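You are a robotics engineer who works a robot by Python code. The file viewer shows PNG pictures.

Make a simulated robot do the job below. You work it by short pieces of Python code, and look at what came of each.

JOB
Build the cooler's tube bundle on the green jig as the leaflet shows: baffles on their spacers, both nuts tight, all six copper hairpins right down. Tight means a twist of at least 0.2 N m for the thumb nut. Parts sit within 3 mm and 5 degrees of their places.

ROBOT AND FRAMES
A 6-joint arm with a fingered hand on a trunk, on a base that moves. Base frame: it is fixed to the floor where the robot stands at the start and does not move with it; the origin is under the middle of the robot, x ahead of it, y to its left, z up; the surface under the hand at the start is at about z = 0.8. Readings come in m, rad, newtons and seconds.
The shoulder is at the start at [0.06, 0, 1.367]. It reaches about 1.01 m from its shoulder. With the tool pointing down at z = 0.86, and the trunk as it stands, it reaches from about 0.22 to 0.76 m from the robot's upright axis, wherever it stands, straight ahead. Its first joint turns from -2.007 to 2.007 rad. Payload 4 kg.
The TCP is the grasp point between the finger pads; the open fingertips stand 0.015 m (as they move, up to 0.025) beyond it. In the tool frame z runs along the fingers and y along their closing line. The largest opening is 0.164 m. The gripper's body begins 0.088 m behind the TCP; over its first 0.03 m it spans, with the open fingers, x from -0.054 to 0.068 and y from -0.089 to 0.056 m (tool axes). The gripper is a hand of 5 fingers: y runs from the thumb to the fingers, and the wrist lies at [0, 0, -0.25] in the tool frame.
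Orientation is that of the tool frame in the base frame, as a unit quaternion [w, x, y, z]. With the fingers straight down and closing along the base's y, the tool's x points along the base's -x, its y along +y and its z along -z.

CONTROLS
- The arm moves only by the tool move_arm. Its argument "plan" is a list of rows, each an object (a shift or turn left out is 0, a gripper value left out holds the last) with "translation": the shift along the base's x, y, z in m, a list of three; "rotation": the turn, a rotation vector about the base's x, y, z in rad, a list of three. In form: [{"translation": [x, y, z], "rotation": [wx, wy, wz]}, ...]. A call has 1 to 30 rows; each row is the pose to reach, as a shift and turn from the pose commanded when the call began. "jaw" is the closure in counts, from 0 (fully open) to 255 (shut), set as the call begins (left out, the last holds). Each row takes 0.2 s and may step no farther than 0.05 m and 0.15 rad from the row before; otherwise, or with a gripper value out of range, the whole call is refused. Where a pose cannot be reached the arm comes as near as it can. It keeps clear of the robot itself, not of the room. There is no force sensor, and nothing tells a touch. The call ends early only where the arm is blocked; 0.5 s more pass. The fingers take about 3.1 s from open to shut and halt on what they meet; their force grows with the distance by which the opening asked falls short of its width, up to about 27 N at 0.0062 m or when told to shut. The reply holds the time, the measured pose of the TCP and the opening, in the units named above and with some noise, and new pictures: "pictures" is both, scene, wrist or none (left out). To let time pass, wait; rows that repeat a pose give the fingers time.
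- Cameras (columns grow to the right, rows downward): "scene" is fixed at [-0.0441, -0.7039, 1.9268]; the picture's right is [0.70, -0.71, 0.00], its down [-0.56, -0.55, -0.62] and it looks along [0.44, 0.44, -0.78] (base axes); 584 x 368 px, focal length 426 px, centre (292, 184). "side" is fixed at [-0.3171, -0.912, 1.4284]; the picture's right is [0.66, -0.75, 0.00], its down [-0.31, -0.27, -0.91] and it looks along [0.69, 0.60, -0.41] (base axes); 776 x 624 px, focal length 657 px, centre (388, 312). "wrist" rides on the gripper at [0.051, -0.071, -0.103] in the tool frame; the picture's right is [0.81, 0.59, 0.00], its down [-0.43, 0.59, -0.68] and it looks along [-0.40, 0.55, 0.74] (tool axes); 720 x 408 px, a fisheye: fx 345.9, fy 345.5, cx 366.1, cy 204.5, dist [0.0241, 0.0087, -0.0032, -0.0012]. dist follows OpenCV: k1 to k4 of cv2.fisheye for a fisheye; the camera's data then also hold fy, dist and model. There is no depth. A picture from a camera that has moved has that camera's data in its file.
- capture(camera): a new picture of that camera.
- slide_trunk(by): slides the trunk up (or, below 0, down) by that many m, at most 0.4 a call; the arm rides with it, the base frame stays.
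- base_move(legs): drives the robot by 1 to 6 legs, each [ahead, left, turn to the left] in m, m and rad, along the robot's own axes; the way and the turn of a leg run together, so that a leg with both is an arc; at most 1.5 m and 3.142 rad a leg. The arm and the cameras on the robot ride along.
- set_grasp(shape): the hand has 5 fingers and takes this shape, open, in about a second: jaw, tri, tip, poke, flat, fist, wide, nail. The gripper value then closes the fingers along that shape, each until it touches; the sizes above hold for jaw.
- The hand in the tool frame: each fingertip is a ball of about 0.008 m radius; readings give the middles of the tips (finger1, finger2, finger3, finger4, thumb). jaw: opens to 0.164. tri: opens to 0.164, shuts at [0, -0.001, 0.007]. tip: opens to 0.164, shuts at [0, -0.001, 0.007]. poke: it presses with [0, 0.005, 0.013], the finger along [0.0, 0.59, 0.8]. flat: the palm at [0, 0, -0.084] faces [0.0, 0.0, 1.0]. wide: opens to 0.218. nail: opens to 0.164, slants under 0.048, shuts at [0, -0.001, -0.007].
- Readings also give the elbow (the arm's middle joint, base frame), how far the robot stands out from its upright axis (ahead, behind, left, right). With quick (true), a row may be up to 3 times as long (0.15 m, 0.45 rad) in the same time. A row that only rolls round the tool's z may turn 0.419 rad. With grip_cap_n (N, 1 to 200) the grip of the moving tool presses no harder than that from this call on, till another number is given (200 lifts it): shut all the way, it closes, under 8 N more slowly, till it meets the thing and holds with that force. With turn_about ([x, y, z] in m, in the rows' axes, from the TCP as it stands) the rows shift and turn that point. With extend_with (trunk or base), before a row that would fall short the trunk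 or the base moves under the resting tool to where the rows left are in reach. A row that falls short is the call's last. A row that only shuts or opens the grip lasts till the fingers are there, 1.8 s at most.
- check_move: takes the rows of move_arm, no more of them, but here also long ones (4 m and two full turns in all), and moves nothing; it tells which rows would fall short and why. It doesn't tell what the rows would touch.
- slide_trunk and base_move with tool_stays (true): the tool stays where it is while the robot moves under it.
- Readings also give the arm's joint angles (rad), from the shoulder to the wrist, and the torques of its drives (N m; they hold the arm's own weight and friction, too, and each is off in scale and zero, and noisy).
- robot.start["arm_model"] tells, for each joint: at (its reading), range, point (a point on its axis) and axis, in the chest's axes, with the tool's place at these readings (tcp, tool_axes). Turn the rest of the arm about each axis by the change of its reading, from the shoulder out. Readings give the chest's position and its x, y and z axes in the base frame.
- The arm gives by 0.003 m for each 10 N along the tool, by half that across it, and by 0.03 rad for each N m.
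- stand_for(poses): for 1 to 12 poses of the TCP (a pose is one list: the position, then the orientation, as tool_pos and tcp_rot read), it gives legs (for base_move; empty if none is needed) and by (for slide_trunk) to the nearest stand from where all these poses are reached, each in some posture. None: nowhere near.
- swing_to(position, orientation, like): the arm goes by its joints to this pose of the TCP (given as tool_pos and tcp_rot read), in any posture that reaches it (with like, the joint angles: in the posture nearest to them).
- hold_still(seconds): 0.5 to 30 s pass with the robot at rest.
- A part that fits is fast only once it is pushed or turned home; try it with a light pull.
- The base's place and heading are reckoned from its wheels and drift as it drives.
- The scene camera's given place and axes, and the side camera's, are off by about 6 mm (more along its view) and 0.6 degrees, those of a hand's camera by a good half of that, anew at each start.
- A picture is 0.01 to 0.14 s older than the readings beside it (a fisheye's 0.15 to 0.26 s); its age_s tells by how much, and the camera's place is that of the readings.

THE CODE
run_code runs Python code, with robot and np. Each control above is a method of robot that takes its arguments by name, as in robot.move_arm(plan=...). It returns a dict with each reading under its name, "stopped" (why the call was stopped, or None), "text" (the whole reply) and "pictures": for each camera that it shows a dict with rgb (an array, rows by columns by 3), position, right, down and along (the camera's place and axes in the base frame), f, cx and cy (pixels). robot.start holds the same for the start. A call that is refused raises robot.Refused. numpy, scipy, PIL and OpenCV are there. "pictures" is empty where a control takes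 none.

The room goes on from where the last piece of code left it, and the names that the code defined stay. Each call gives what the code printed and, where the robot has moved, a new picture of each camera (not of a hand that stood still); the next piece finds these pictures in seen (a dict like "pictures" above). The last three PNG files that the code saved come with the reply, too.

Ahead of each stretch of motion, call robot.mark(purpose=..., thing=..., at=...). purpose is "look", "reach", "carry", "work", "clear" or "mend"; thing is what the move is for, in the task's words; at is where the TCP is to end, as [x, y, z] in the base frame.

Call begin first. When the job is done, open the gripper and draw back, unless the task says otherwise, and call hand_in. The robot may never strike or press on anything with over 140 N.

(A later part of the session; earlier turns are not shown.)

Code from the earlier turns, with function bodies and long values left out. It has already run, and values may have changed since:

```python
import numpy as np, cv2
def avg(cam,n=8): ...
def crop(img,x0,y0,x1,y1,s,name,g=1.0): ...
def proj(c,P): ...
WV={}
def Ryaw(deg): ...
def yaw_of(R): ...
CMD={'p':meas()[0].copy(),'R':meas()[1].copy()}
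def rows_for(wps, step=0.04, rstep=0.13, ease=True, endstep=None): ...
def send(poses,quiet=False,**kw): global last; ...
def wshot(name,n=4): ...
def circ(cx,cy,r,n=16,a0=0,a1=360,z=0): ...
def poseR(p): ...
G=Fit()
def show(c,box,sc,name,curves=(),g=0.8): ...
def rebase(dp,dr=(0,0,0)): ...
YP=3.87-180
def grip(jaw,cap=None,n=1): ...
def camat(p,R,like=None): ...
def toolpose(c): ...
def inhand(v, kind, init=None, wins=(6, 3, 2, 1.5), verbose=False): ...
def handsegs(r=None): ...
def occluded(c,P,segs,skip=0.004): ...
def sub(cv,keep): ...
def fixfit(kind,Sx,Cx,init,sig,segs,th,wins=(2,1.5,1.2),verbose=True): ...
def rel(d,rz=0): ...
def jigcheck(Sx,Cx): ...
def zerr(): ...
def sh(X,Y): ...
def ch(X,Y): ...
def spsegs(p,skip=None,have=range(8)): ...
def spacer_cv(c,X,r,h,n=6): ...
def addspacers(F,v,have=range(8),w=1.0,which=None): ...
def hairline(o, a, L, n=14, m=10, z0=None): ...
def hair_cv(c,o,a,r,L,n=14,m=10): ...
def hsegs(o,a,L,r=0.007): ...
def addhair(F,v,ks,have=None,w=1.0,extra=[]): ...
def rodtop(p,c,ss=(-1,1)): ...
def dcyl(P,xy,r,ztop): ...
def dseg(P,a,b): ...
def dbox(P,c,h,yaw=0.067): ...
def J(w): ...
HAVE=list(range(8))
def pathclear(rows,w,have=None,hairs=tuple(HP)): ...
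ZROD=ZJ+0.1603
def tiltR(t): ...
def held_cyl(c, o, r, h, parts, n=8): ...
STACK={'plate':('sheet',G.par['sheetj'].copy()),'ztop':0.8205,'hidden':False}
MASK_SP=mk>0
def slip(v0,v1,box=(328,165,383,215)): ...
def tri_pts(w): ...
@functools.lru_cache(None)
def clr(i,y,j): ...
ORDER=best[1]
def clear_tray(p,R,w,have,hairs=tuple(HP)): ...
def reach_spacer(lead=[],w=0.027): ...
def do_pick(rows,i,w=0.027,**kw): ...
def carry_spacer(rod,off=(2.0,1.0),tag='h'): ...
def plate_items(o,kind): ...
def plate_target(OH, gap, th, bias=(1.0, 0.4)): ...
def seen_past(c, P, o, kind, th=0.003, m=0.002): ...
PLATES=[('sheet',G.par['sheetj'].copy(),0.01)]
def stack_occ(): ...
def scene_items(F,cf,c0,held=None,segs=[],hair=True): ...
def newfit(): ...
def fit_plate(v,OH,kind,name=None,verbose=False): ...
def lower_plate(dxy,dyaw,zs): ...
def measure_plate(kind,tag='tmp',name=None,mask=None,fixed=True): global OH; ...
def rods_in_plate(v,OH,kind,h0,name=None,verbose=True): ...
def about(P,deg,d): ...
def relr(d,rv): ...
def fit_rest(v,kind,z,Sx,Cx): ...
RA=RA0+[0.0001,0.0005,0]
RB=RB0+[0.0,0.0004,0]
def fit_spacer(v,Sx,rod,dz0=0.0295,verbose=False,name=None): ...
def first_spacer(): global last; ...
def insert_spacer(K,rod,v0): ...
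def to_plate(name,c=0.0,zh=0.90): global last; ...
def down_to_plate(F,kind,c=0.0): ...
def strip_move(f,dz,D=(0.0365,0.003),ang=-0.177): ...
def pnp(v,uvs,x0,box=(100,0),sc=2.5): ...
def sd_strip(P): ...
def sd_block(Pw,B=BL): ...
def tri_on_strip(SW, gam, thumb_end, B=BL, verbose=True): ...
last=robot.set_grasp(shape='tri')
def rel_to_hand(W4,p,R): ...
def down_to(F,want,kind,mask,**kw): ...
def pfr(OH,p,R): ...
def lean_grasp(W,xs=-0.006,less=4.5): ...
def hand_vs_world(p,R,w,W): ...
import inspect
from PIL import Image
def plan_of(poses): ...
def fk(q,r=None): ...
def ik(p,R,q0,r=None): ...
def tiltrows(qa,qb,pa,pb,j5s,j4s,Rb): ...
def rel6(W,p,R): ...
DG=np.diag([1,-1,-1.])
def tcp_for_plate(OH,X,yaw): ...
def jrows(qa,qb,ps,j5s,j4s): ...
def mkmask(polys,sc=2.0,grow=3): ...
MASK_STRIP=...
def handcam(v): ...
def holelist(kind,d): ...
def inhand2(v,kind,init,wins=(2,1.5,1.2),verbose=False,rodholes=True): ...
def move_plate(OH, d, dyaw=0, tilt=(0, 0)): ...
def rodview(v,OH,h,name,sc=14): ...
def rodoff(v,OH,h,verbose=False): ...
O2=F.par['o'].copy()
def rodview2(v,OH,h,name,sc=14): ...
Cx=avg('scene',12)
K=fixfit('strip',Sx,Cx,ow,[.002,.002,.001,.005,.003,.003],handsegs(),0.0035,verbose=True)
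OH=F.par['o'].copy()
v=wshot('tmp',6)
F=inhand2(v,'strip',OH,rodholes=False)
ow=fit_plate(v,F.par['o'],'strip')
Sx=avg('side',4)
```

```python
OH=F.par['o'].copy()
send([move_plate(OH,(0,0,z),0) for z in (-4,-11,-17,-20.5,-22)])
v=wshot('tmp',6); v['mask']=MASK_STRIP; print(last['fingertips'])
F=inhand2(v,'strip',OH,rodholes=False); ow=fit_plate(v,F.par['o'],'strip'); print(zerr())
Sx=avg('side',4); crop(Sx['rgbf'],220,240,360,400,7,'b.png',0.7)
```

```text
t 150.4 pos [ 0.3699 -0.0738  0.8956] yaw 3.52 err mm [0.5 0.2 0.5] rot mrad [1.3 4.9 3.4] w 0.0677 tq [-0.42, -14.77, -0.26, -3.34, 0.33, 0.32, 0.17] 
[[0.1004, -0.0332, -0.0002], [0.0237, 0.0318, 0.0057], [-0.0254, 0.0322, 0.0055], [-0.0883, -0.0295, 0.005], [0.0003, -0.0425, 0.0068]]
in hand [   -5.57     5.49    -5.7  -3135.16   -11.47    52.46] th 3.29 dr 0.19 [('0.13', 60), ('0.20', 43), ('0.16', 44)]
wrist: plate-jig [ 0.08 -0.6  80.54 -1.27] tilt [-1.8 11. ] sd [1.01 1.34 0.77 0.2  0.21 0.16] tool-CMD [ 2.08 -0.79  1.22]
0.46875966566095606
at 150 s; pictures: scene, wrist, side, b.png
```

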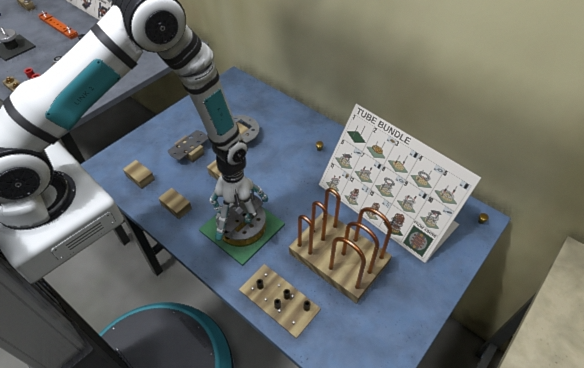

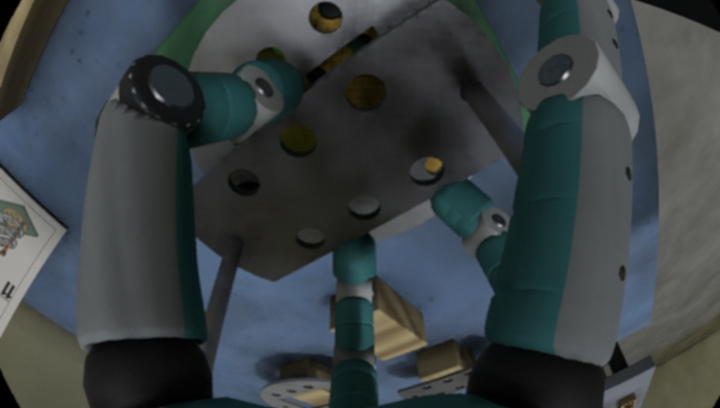

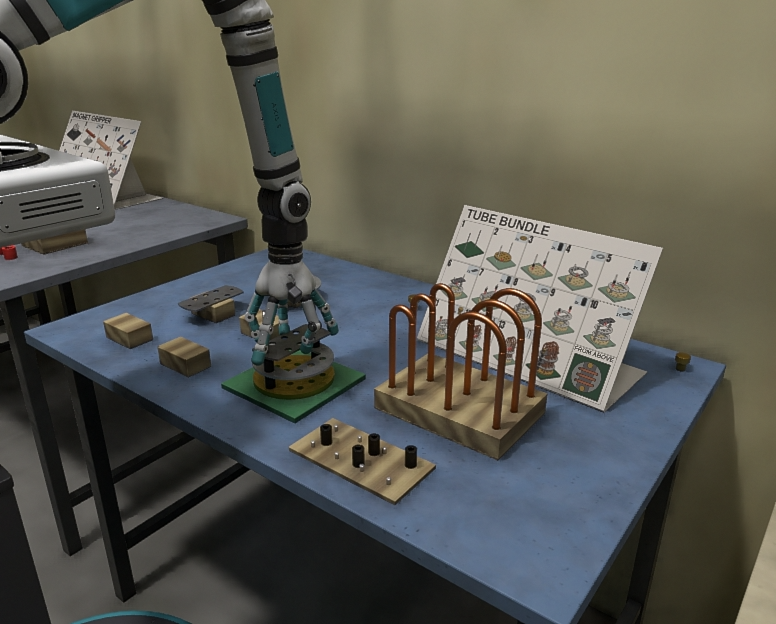

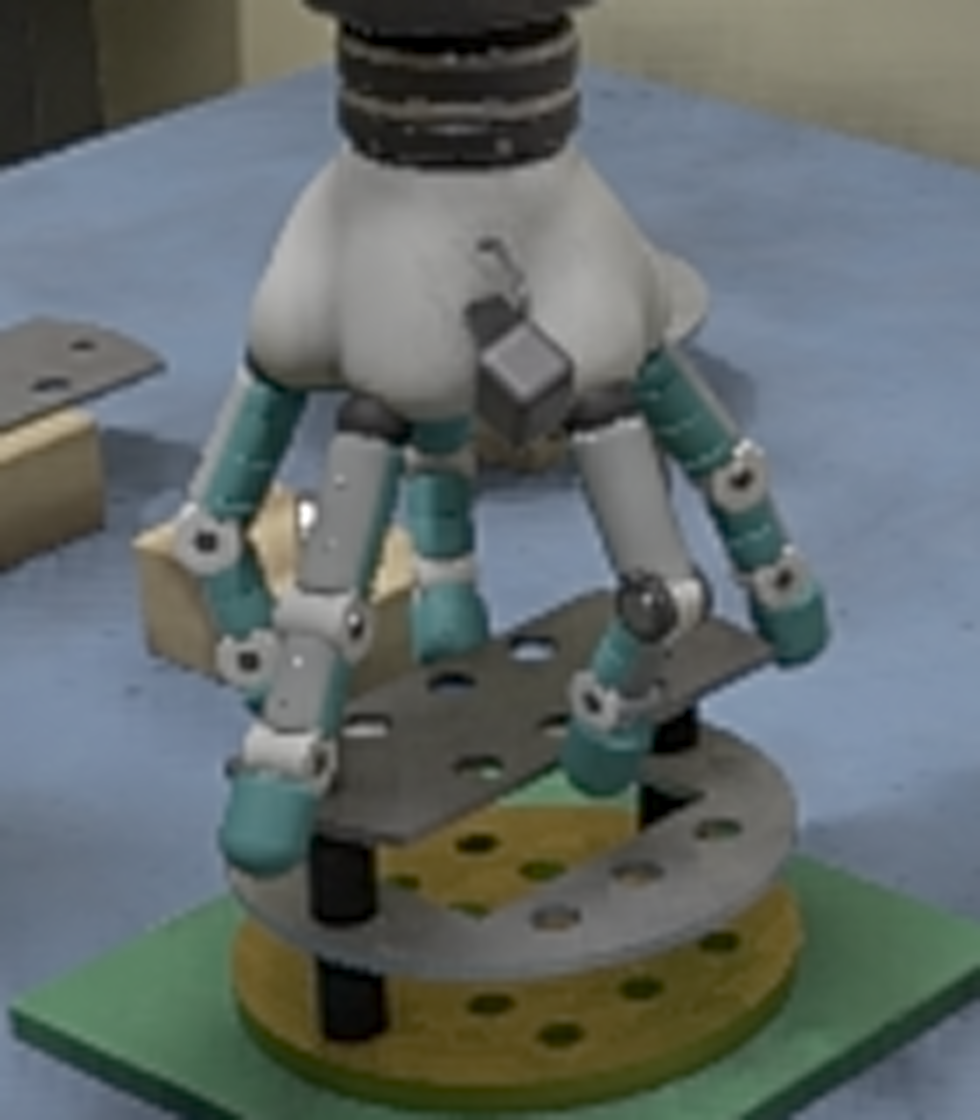

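```python
send([move_plate(OH,(0,0,-1.5),0)],quiet=True)
robot.mark(purpose='clear',thing='strip baffle',at=[0.372,-0.075,0.996])
grip(J(0.088),cap=15)
p0=CMD['p'].copy(); R=CMD['R']
send([(p0+[0,0,z],R) for z in (0.005,0.018,0.036,0.046)])
v=wshot('tmp',6); v['mask']=MASK_STRIP; Sx=avg('side',6); Cx=avg('scene',6)
o=fit_rest(v,'strip',0.8886,Sx,Cx); print(o); crop(Sx['rgbf'],220,240,360,400,7,'b.png',0.7)
```

```text
t 152.4 pos [ 0.3689 -0.074   0.8944] yaw 3.41 err mm [-0.5  0.   0.8] rot mrad [-0.7  2.9  1.5] w 0.0881 tq [-0.68, -14.83, -0.25, -2.0, 0.23, 0.55, 0.08] 
tips [[0.1152, -0.0376, -0.0128], [0.0312, 0.0417, 0.006], [-0.0311, 0.0414, 0.0058], [-0.1132, -0.0368, -0.0114], [0.0003, -0.0525, 0.0061]] radii [0.1212 0.0521 0.0518 0.119  0.0525]
t 153.6 pos [ 0.3703 -0.0738  0.9391] yaw 3.29 err mm [ 0.9  0.2 -0.5] rot mrad [-2.7 -1.2 -0.4] w 0.0881 tq [-0.28, -14.09, -0.21, -5.11, -0.08, 0.33, -0.02] 
wrist rest [-0.08 -0.48 80.6  -4.74 -7.99 -0.18] [0.06 0.08 0.19 1.34 3.19 1.7 ]
fixed rest [-0.47 -1.19 78.98  1.74 -6.01  1.61]
[ 0.3769 -0.0799  0.8904  0.0623 -0.008  -0.0002]
at 154 s; pictures: scene, wrist, side, b.png
```

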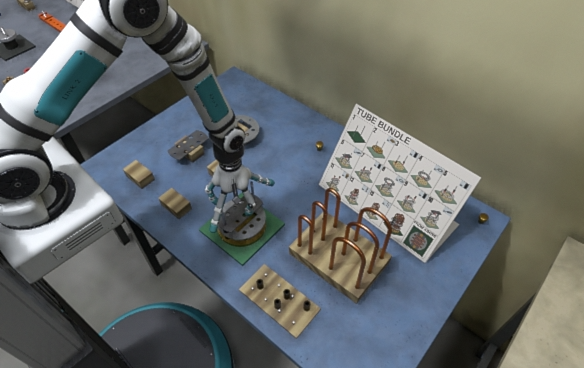

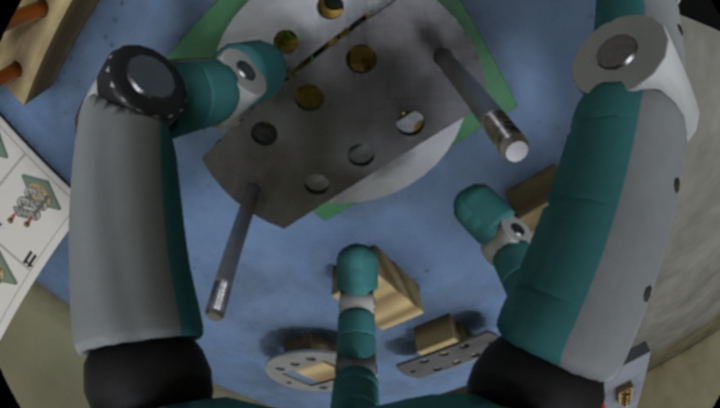

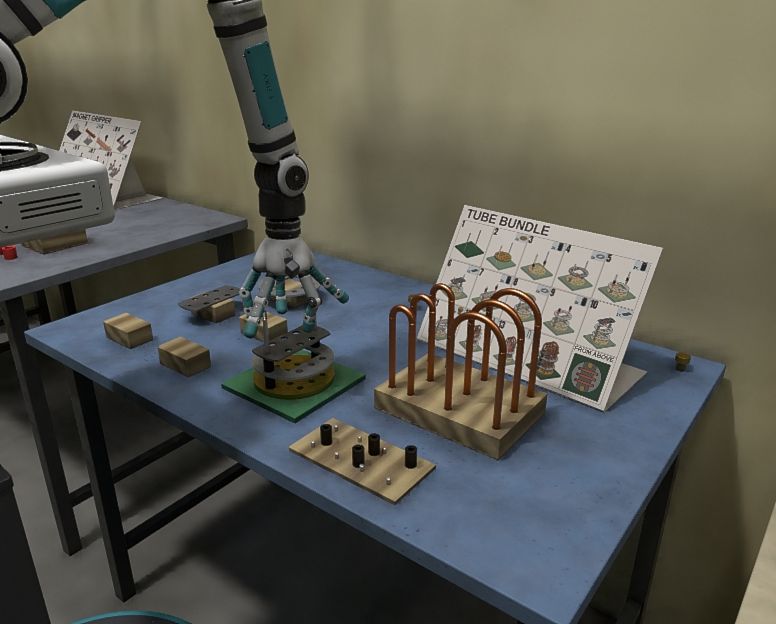

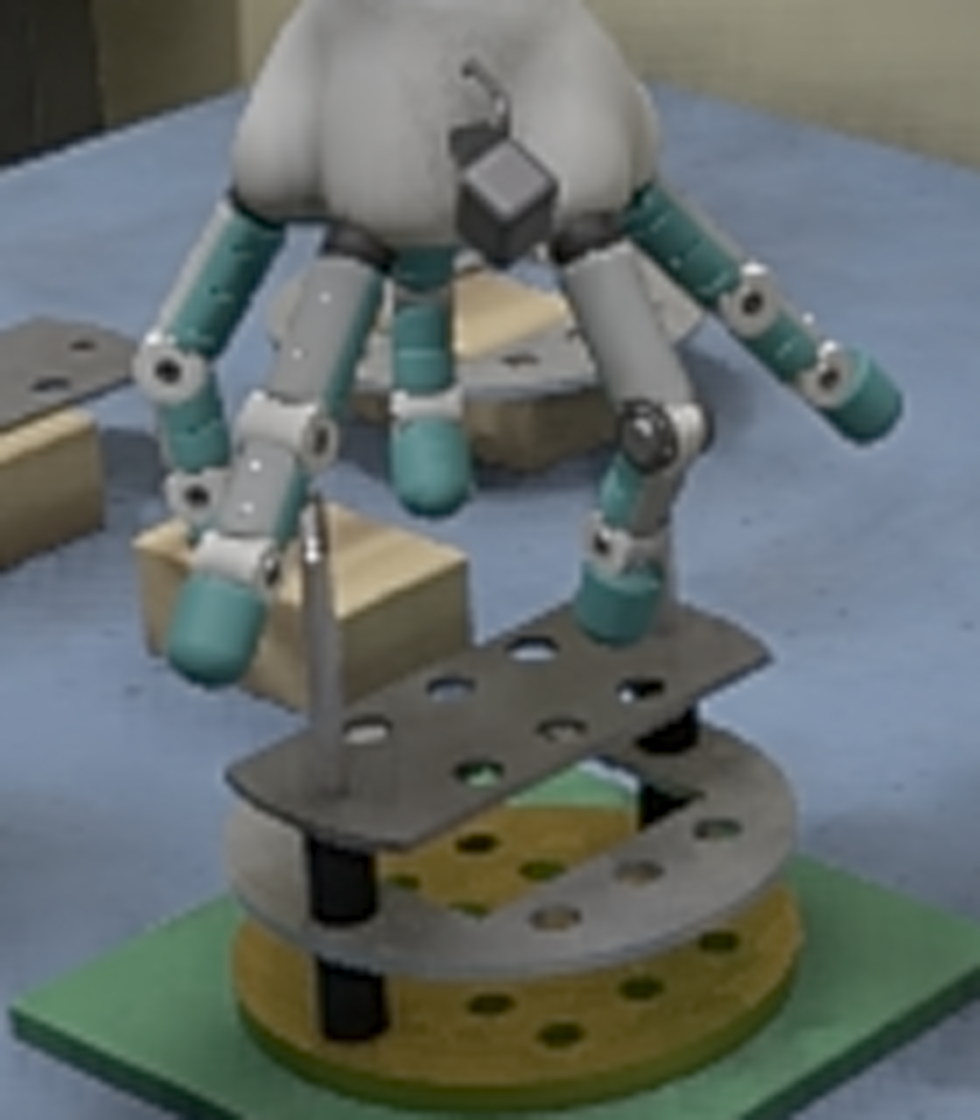

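```python
o[2]=0.8889; o[4:]=0; o[3]=0.064; PLATES.append(('strip',o.copy(),0.004)); STACK['ztop']=0.8888
p0=CMD['p'].copy(); R=Ryaw(3.3)
rows,i=reach_spacer([(np.r_[p0[:2],0.996],R),((p0[0]-0.02,p0[1]-0.04,1.004),Ryaw(-10))])
ws=[max(0.027,0.088-0.0100*k) for k in range(40)]
print(len(rows),i)
do_pick(rows,i,ws,jaw=J(0.027),grip_cap_n=200)
K=carry_spacer(RB,off=(1.5,0.6),tag='h')
```

```text
17 1
least clearance 8.7 mm sp5 row 16 of 17
t 158.0 pos [ 0.2787 -0.2685  0.836 ] yaw -85.70 err mm [ 0.7 -0.8  0.5] rot mrad [ 2.9 -2.7  5.2] w 0.0283 tq [-0.02, -15.45, -0.15, -2.54, -0.06, 0.04, -0.04] 
t 159.1 pos [ 0.2788 -0.2685  0.8359] yaw -85.70 err mm [ 0.8 -0.8  0.4] rot mrad [ 2.9 -2.7  5.2] w 0.015 tq [0.41, -15.46, -0.15, -3.57, -0.12, -0.08, 0.01] 
tips [[0.1088, -0.0358, -0.0075], [0.0092, 0.013, 0.0073], [-0.0089, 0.0115, 0.0057], [-0.1086, -0.0349, -0.0072], [-0.0002, -0.0154, 0.0056]] radii [0.1145 0.0159 0.0145 0.1141 0.0154]
least clearance 1.7 mm rod row 6 of 13
Traceback (most recent call last):
  File "code96", line 7, in <module>
    K=carry_spacer(RB,off=(1.5,0.6),tag='h')
  File "code40", line 22, in carry_spacer
    assert pathclear(rows,0.016)>0.003
           ^^^^^^^^^^^^^^^^^^^^^^^^^^^
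AssertionError
at 159 s; pictures: scene, wrist, side
```

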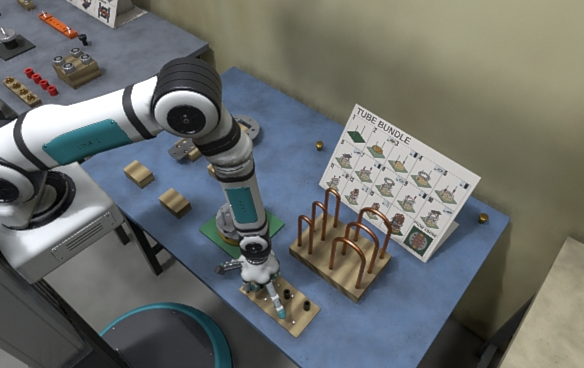

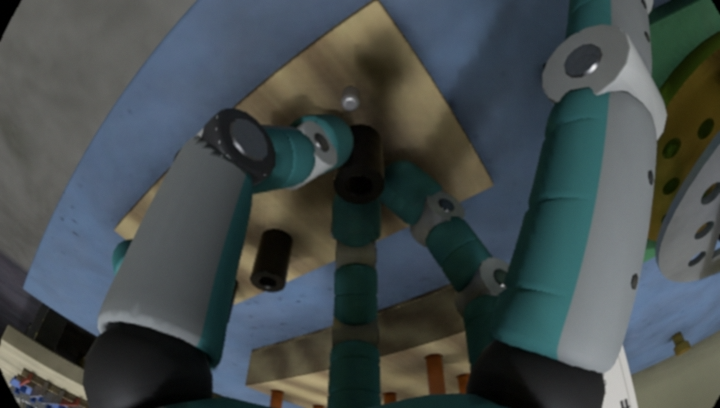

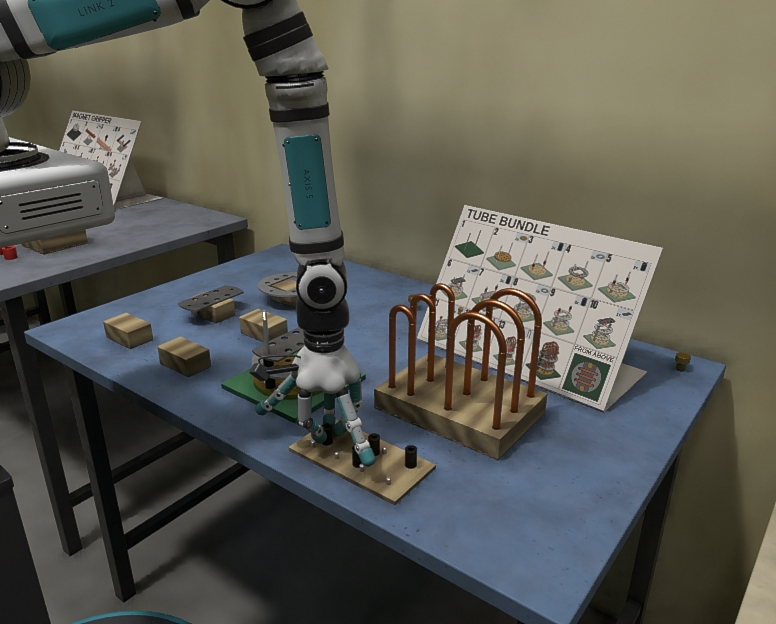

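```python
def carry_spacer(rod,off=(2.0,1.0),tag='h'):
    robot.mark(purpose='carry',thing='spacer',at=[float(rod[0]),float(rod[1]),max(0.891,STACK['ztop']+0.03)])
    R=Ryaw(-86); p0=CMD['p'].copy(); R1=CMD['R']; T=np.array([rod[0]-off[0]*1e-3,rod[1]-off[1]*1e-3,1.006]); y0=yaw_of(R1)
    for a in (0.55,0.4,0.3,0.2,0.1):
        m=p0*(1-a)+T*a; m2=p0*0.12+T*0.88
        rows=rows_for([(p0+[0,0,0.016],R1,0.01),(p0+[0,0.002,0.05],R1,0.025),((m[0]-0.01,m[1],0.995),Ryaw(y0*0.2-86*0.8)),((m2[0],m2[1],1.018),R),(T+[0,0,0.008],R,0.02),(T,R,0.008)],step=0.04)
        dense=[((rows[k][0]+rows[k+1][0])/2,rows[k][1]) for k in range(2,len(rows)-1)]
        if min(pathclear(rows[2:],0.016),pathclear(dense,0.016))>0.012: break
    assert pathclear(rows,0.016)>0.003
    send(rows)
    v=wshot(tag,6); v['mask']=MASK_SP; Sx=avg('side',8)
    return fit_spacer(v,Sx,rod,name='a.png')
K=carry_spacer(RB,off=(1.5,0.6),tag='h')
```

```text
least clearance 1.7 mm rod row 4 of 11
least clearance 9.2 mm rod row 4 of 10
least clearance 19.2 mm rod row 5 of 12
least clearance 17.3 mm rod row 4 of 11
least clearance 11.0 mm sp5 row 0 of 14
t 163.0 pos [ 0.436  -0.0759  1.0054] yaw -85.70 err mm [ 0.5 -0.3 -0.6] rot mrad [ 2.9 -2.7  5.2] w 0.0162 tq [0.36, -15.34, -0.11, -6.8, 0.02, 0.09, -0.13] 
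spacer bottom-rod [0.86 2.64 6.73] +- [0.23 0.2  0.26 7.06 8.01] tilt [ 148. -105.] tool-CMD [ 1.65  0.04 -0.89] [('st', 8, 0.62), ('sb', 11, 0.22), ('bore', 6, 0.47), ('S', 32, 0.16)]
at 163 s; pictures: scene, wrist, side, a.png
```

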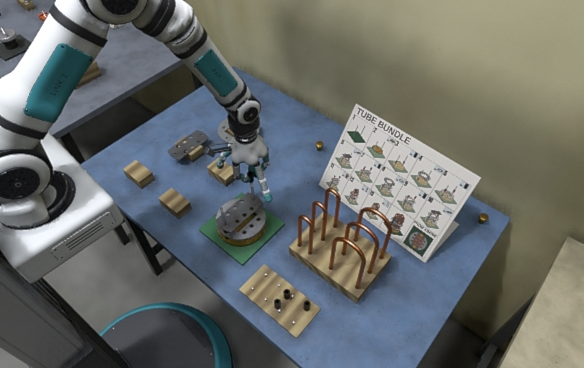

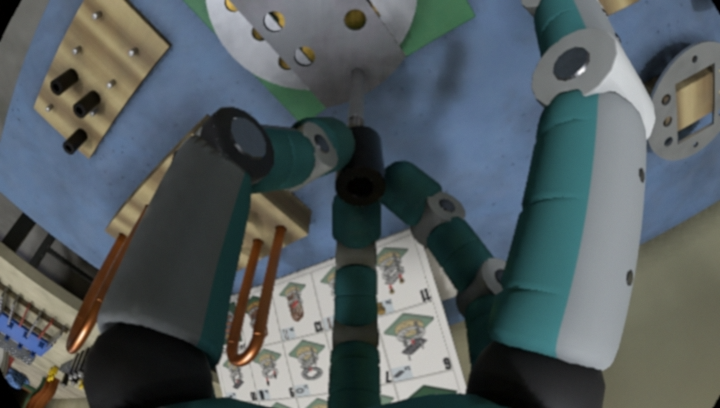

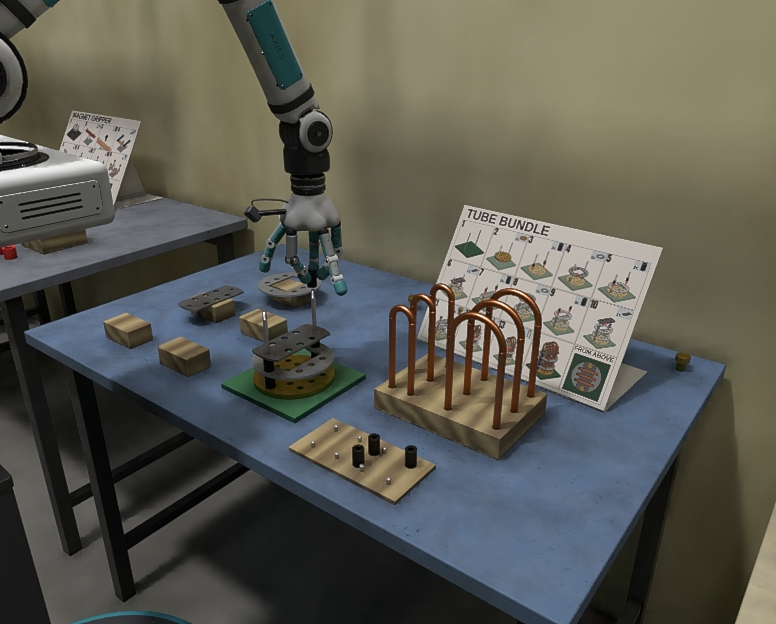

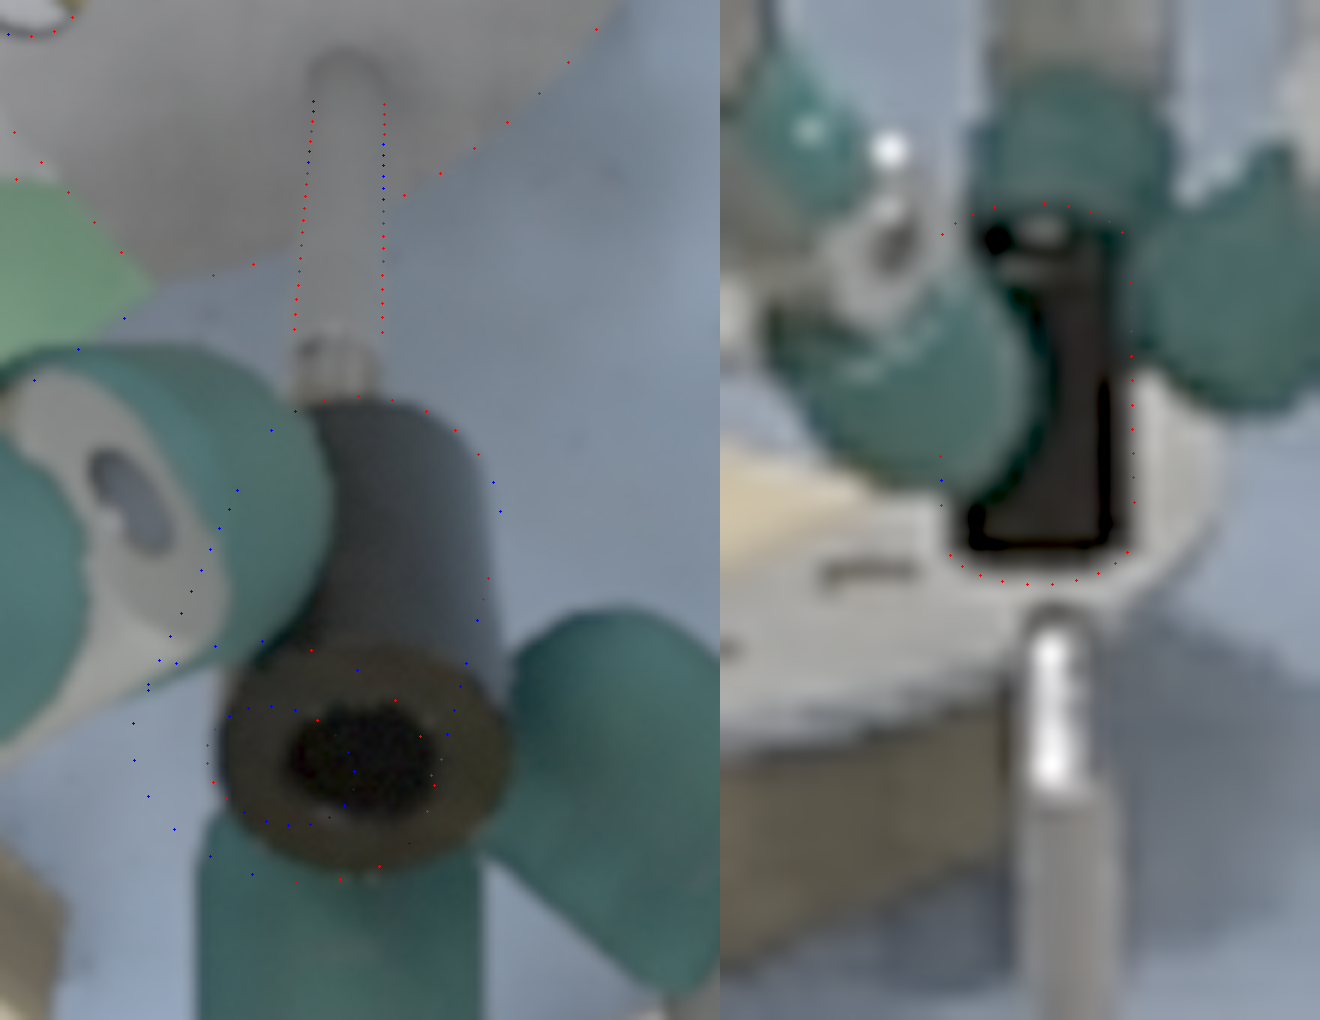

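```python
src=inspect.getsource(fit_spacer)
src=src.replace("    F.add('o',np.r_[tp-[0,0,dz0],0,0],[.01,.01,.01,.1,.1])\n",
"""    g=cv2.GaussianBlur(v['rgbf'].mean(2),(0,0),4.5)[168:205,340:380]; iy,ix=np.unravel_index(g.argmin(),g.shape); ub=np.array([340+ix,168+iy],float)
    c_=cf(F.par); top=least_squares(lambda x:proj(c_,np.r_[x,tp[2]-dz0+SPH][None])[0]-ub,tp[:2],x_scale=0.001).x
    F.add('o',np.r_[top,tp[2]-dz0,0,0],[.01,.01,.01,.1,.1]); print('bore px',ub)
""").replace("F.solve((6,4,3,2,1.5),thr=2.5","F.solve((3,3,2,1.5),thr=2.5")
exec(src); SRC={'fit_spacer':src}
Sx=avg('side',8); K=fit_spacer(WV['h'],Sx,RB,name='a.png')
```

```text
bore px [360. 186.]
spacer bottom-rod [0.55 1.82 5.95] +- [0.19 0.14 0.23 4.07 5.85] tilt [-25. -10.] tool-CMD [ 1.6   0.07 -0.84] [('st', 19, 0.24), ('sb', 18, 0.11), ('bore', 20, 0.41), ('S', 31, 0.17)]
at 163 s; pictures: a.png
```

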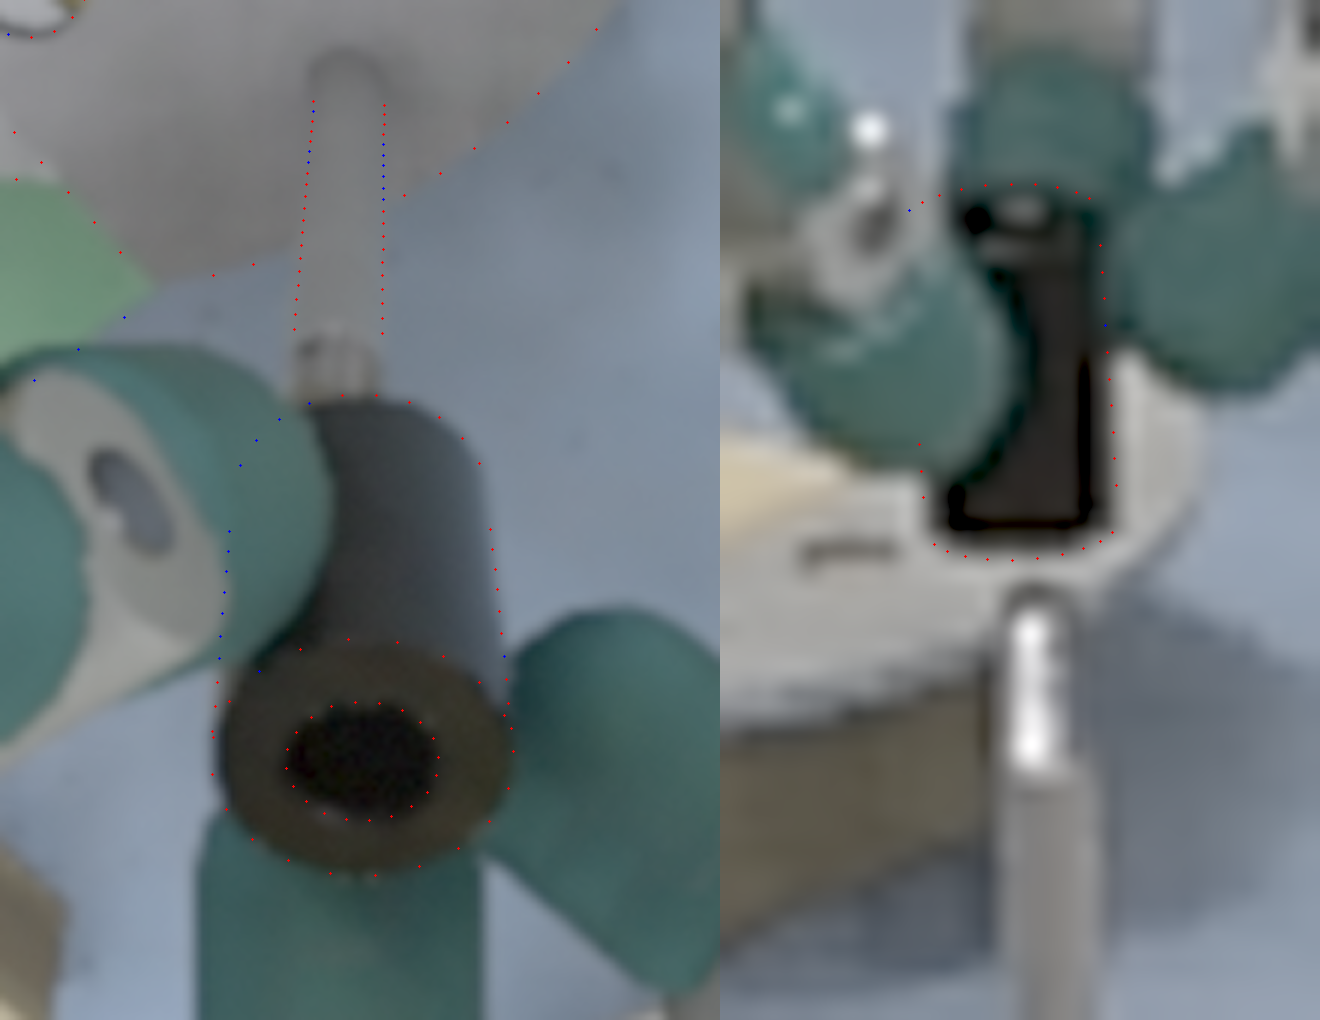

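```python
insert_spacer(K,RB,WV['h'])
p0=CMD['p'].copy();R=CMD['R']; rows,i=reach_spacer([(np.r_[p0[:2],0.996],R),((p0[0]-0.03,p0[1]-0.035,1.004),R)]); do_pick(rows,i)
K=carry_spacer(RA,off=(0.8,0.8),tag='h2')
```

```text
t 164.7 pos [ 0.4365 -0.0773  0.9774] yaw -85.70 err mm [ 1.5  0.4 -0.6] rot mrad [ 2.9 -2.7  5.2] w 0.0162 tq [0.2, -14.75, -0.38, -5.94, 0.03, 0.04, -0.06] 
slip px 0 1 score 0.97
t 165.9 pos [ 0.435  -0.0783  0.9191] yaw -85.70 err mm [-0.1 -0.3 -1.1] rot mrad [ 2.9 -2.7  5.2] w 0.0144 tq [0.17, -16.08, -0.78, -4.92, -0.02, 0.04, -0.04] 
t 167.4 pos [ 0.4349 -0.0783  0.9196] yaw -85.70 err mm [-0.2 -0.3 -0.6] rot mrad [ 2.9 -2.7  5.2] w 0.0258 tq [0.04, -15.89, -0.99, -5.7, -0.06, 0.02, -0.07] 
tips [[0.1078, -0.0351, -0.0054], [0.0132, 0.0171, 0.0068], [-0.0116, 0.0173, 0.0068], [-0.1049, -0.0348, -0.0038], [0.0002, -0.0223, 0.0079]] radii [0.1134 0.0216 0.0208 0.1105 0.0223]
least clearance 4.4 mm rod row 0 of 15
t 171.4 pos [ 0.3094 -0.3424  0.8344] yaw -36.00 err mm [ 0.7  0.  -1.1] rot mrad [ 3.1  3.2 -0. ] w 0.0258 tq [0.24, -17.3, -0.81, -5.04, -0.13, 0.06, -0.02] 
t 172.5 pos [ 0.3096 -0.3423  0.8346] yaw -36.00 err mm [ 0.9  0.1 -0.9] rot mrad [ 3.1  3.2 -0. ] w 0.0115 tq [0.22, -17.03, -0.39, -5.22, -0.14, -0.03, -0.03] 
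tips [[0.1099, -0.0358, -0.0076], [0.0086, 0.0139, 0.0068], [-0.0078, 0.0111, 0.0069], [-0.1097, -0.0361, -0.0079], [0.0005, -0.0143, 0.0074]] radii [0.1156 0.0163 0.0136 0.1155 0.0143]
Traceback (most recent call last):
  File "code100", line 2, in <module>
    p0=CMD['p'].copy();R=CMD['R']; rows,i=reach_spacer([(np.r_[p0[:2],0.996],R),((p0[0]-0.03,p0[1]-0.035,1.004),R)]); do_pick(rows,i)
                                                                                                                      ~~~~~~~^^^^^^^^
  File "code40", line 15, in do_pick
    r=grip(255,cap=8); assert 0.012<r['gripper_width']<0.019
                              ^^^^^^^^^^^^^^^^^^^^^^^^^^^^^^
AssertionError
at 173 s; pictures: scene, wrist, side, b.png
```

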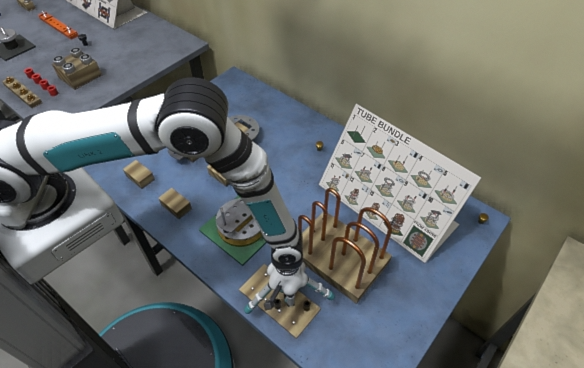

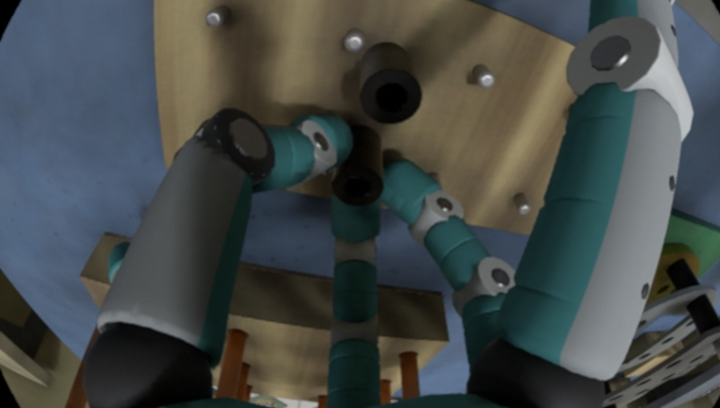

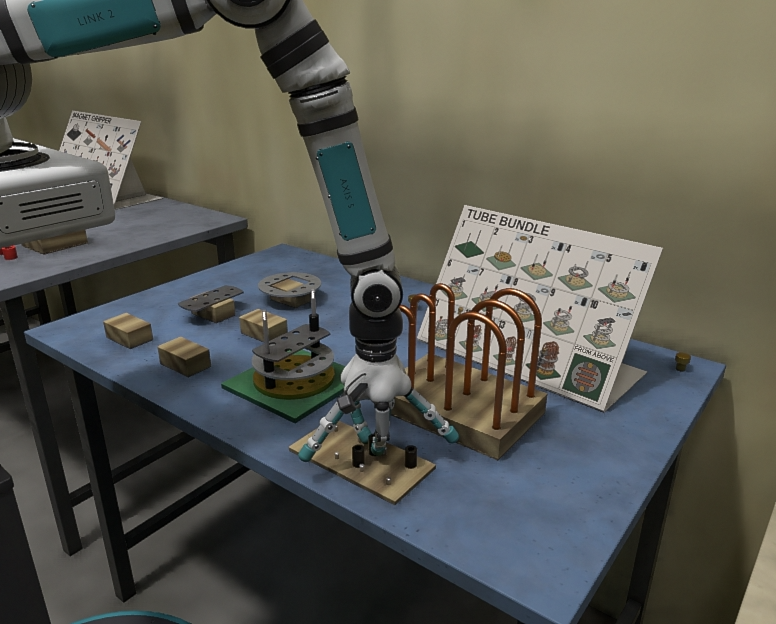

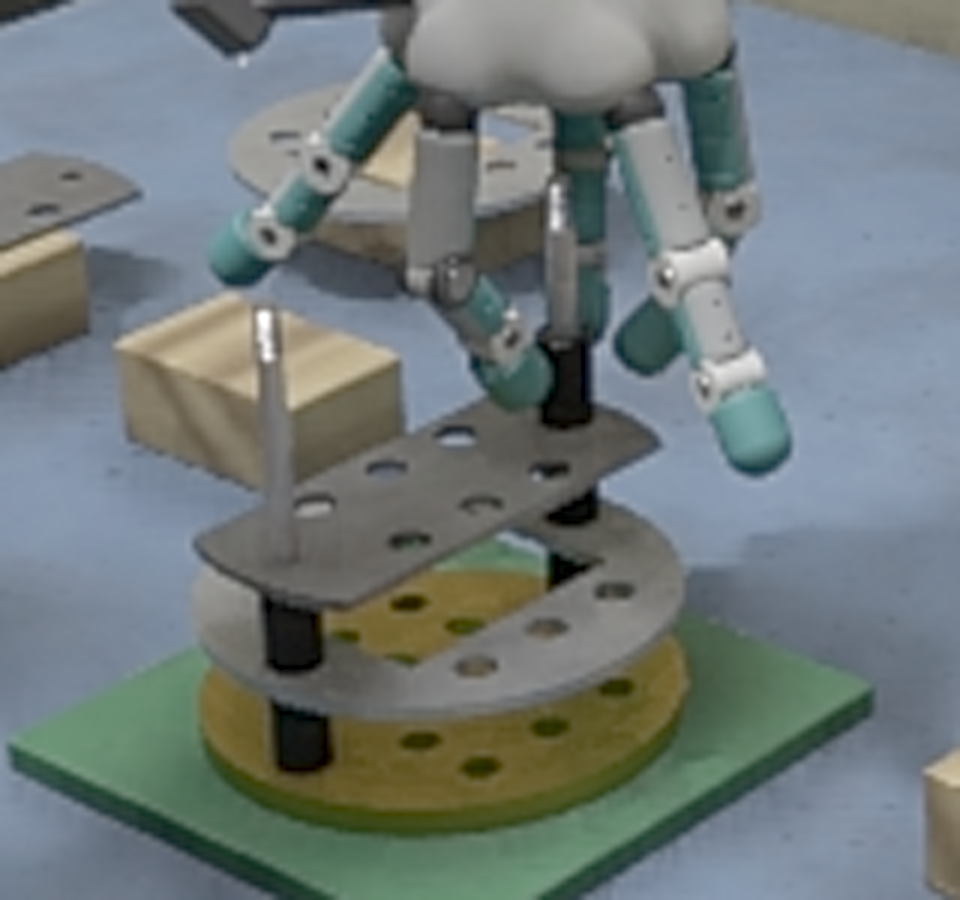

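```python
HAVE.remove(4); ORDER.pop(0)
def do_pick(rows,i,w=0.027,**kw):
    assert pathclear(rows,w,[j for j in HAVE if j!=i])>0.003
    robot.mark(purpose='reach',thing='spacer',at=[float(x) for x in rows[-1][0]])
    send(rows,**kw)
    r=grip(255,cap=8); T=np.array(r['fingertips']); assert 0.013<np.hypot(T[[1,2,4],0],T[[1,2,4],1]).mean()<0.018
    HAVE.remove(i); ORDER.pop(0)
K=carry_spacer(RA,off=(0.8,0.8),tag='h2')
```

```text
least clearance 22.0 mm rod row 12 of 13
least clearance 23.8 mm rod row 11 of 12
least clearance 11.0 mm sp5 row 0 of 15
t 176.6 pos [ 0.3153 -0.0828  1.0057] yaw -85.87 err mm [-0.9  1.  -0.3] rot mrad [5.7 0.2 2.3] w 0.0125 tq [0.32, -11.83, -0.63, -4.86, 0.01, 0.03, -0.09] 
bore px [359. 189.]
spacer bottom-rod [0.09 1.52 8.15] +- [0.2  0.14 0.21 4.51 6.68] tilt [-42.  -4.] tool-CMD [0.28 0.98 0.28] [('st', 17, 0.34), ('sb', 18, 0.21), ('bore', 19, 0.36), ('S', 32, 0.13)]
at 177 s; pictures: scene, wrist, side, a.png
```

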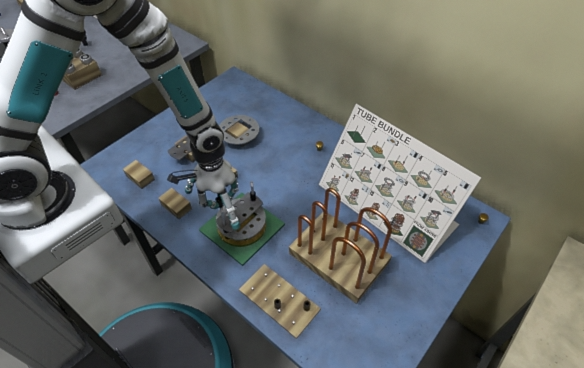

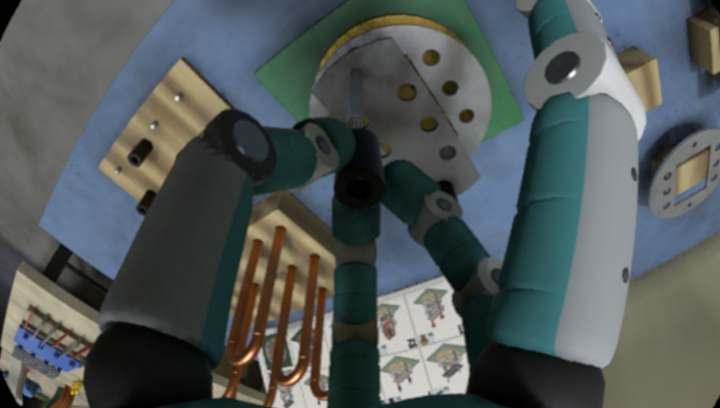

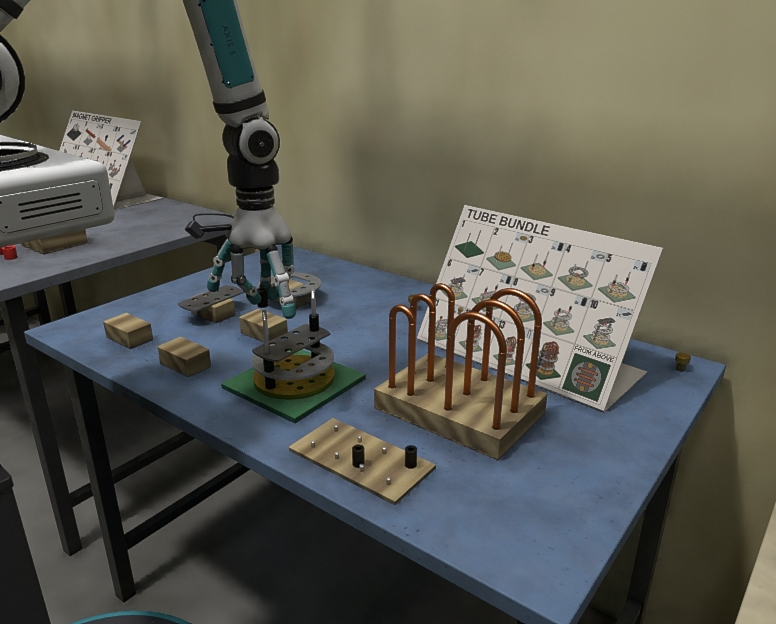

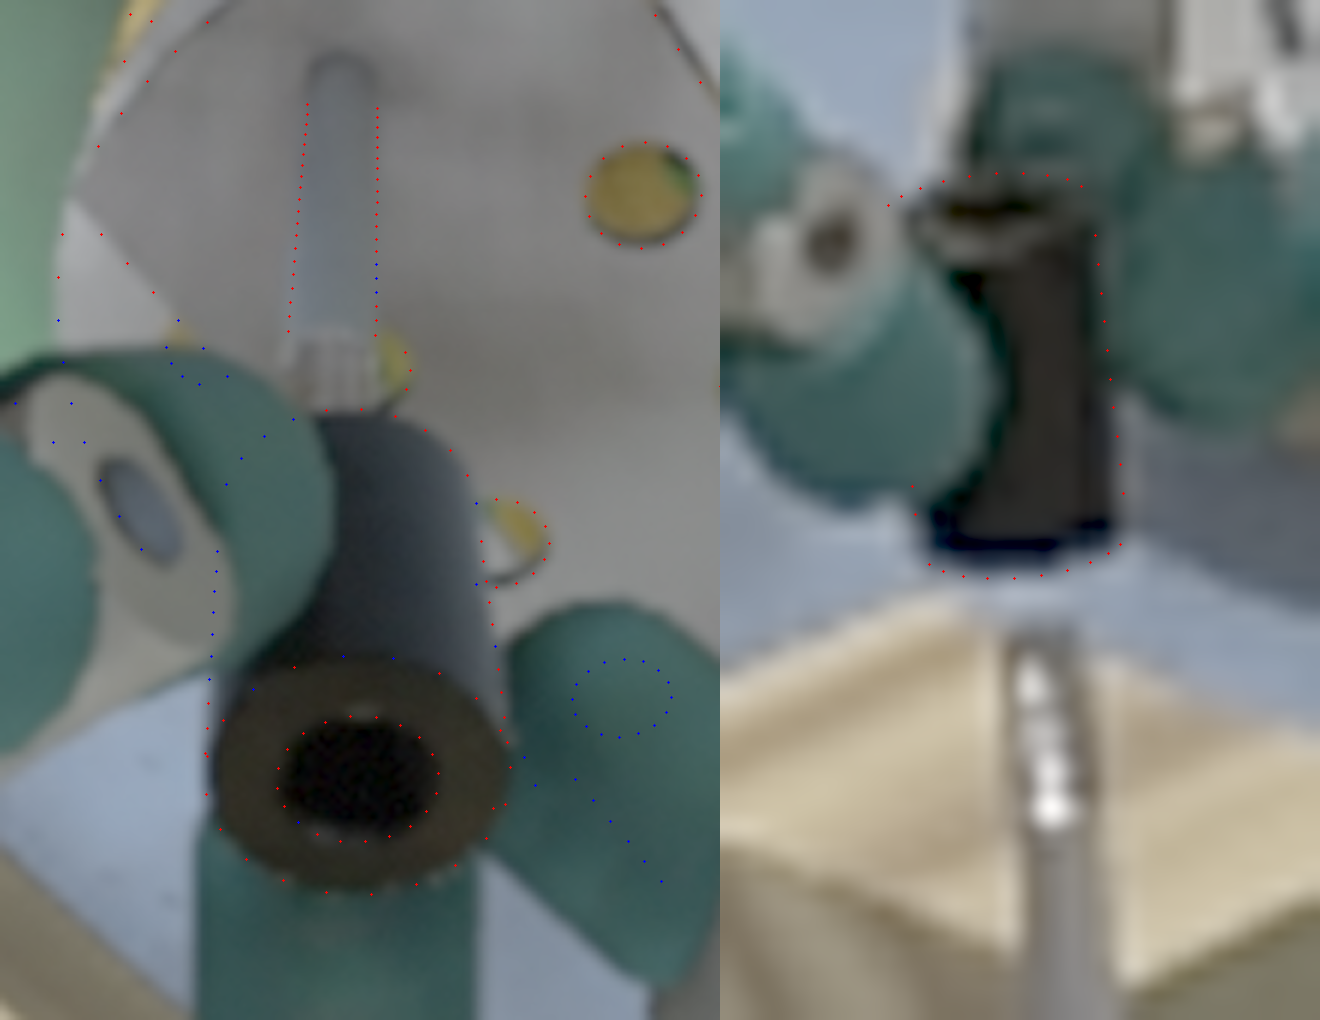

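```python
insert_spacer(K,RA,WV['h2']); STACK['ztop']+=0.030
X=G.par['ring2']; print(YP)
r=robot.check_move(plan=plan_of([(np.r_[CMD['p'][:2],1.0],CMD['R']),(np.r_[X[:2]-[0.0008,0.0006],0.90],Ryaw(YP)),(np.r_[X[:2]-[0.0008,0.0006],0.846],Ryaw(YP))])); print(r['text'])
for z in (0.95,0.9,0.846):
    print(z,ik(np.r_[X[:2],z],Ryaw(YP),[-0.3,1.3,0,1,0,0.8,1.5]))
```

```text
t 178.1 pos [ 0.3162 -0.0859  0.9755] yaw -85.87 err mm [ 0.  -0.1 -0.3] rot mrad [5.7 0.2 2.3] w 0.0124 tq [0.12, -12.61, -0.19, -3.65, 0.15, -0.09, -0.11] 
slip px 0 1 score 0.95
t 179.3 pos [ 0.3162 -0.0861  0.9181] yaw -85.87 err mm [-0.   0.1  0.1] rot mrad [5.6 3.  2.3] w 0.0124 tq [1.2, -13.97, 0.01, -3.07, 0.02, -0.44, -0.06] 
t 180.8 pos [ 0.3174 -0.0873  0.9186] yaw -85.87 err mm [ 1.2 -1.1  0.6] rot mrad [5.7 0.2 2.3] w 0.0275 tq [-0.2, -13.34, -0.3, -2.19, -0.04, 0.14, -0.09] 
tips [[0.1107, -0.0359, -0.0102], [0.0129, 0.0177, 0.0072], [-0.0128, 0.0181, 0.0068], [-0.1093, -0.0354, -0.0082], [-0.0001, -0.0218, 0.0059]] radii [0.1164 0.0219 0.0222 0.1149 0.0218]
-176.13
every row is in reach
fingertips at the last pose, as now bent (base frame): [[0.746, 0.272, 0.856], [0.651, 0.212, 0.839], [0.625, 0.21, 0.839], [0.526, 0.256, 0.853], [0.636, 0.251, 0.84]]
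0.95 (array([-0.3334,  1.3614,  0.    ,  0.8297, -0.0024,  0.9499,  1.8382]), np.float64(5.3280814548871724e-08))
0.9 (array([-0.3333,  1.4951,  0.    ,  0.7034, -0.0024,  0.9425,  1.8381]), np.float64(6.926820540430189e-08))
0.846 (array([-0.3331,  1.6998,  0.    ,  0.4484, -0.0023,  0.9928,  1.8379]), np.float64(2.4040515207388346e-07))
at 181 s; pictures: scene, wrist, side, b.png
```

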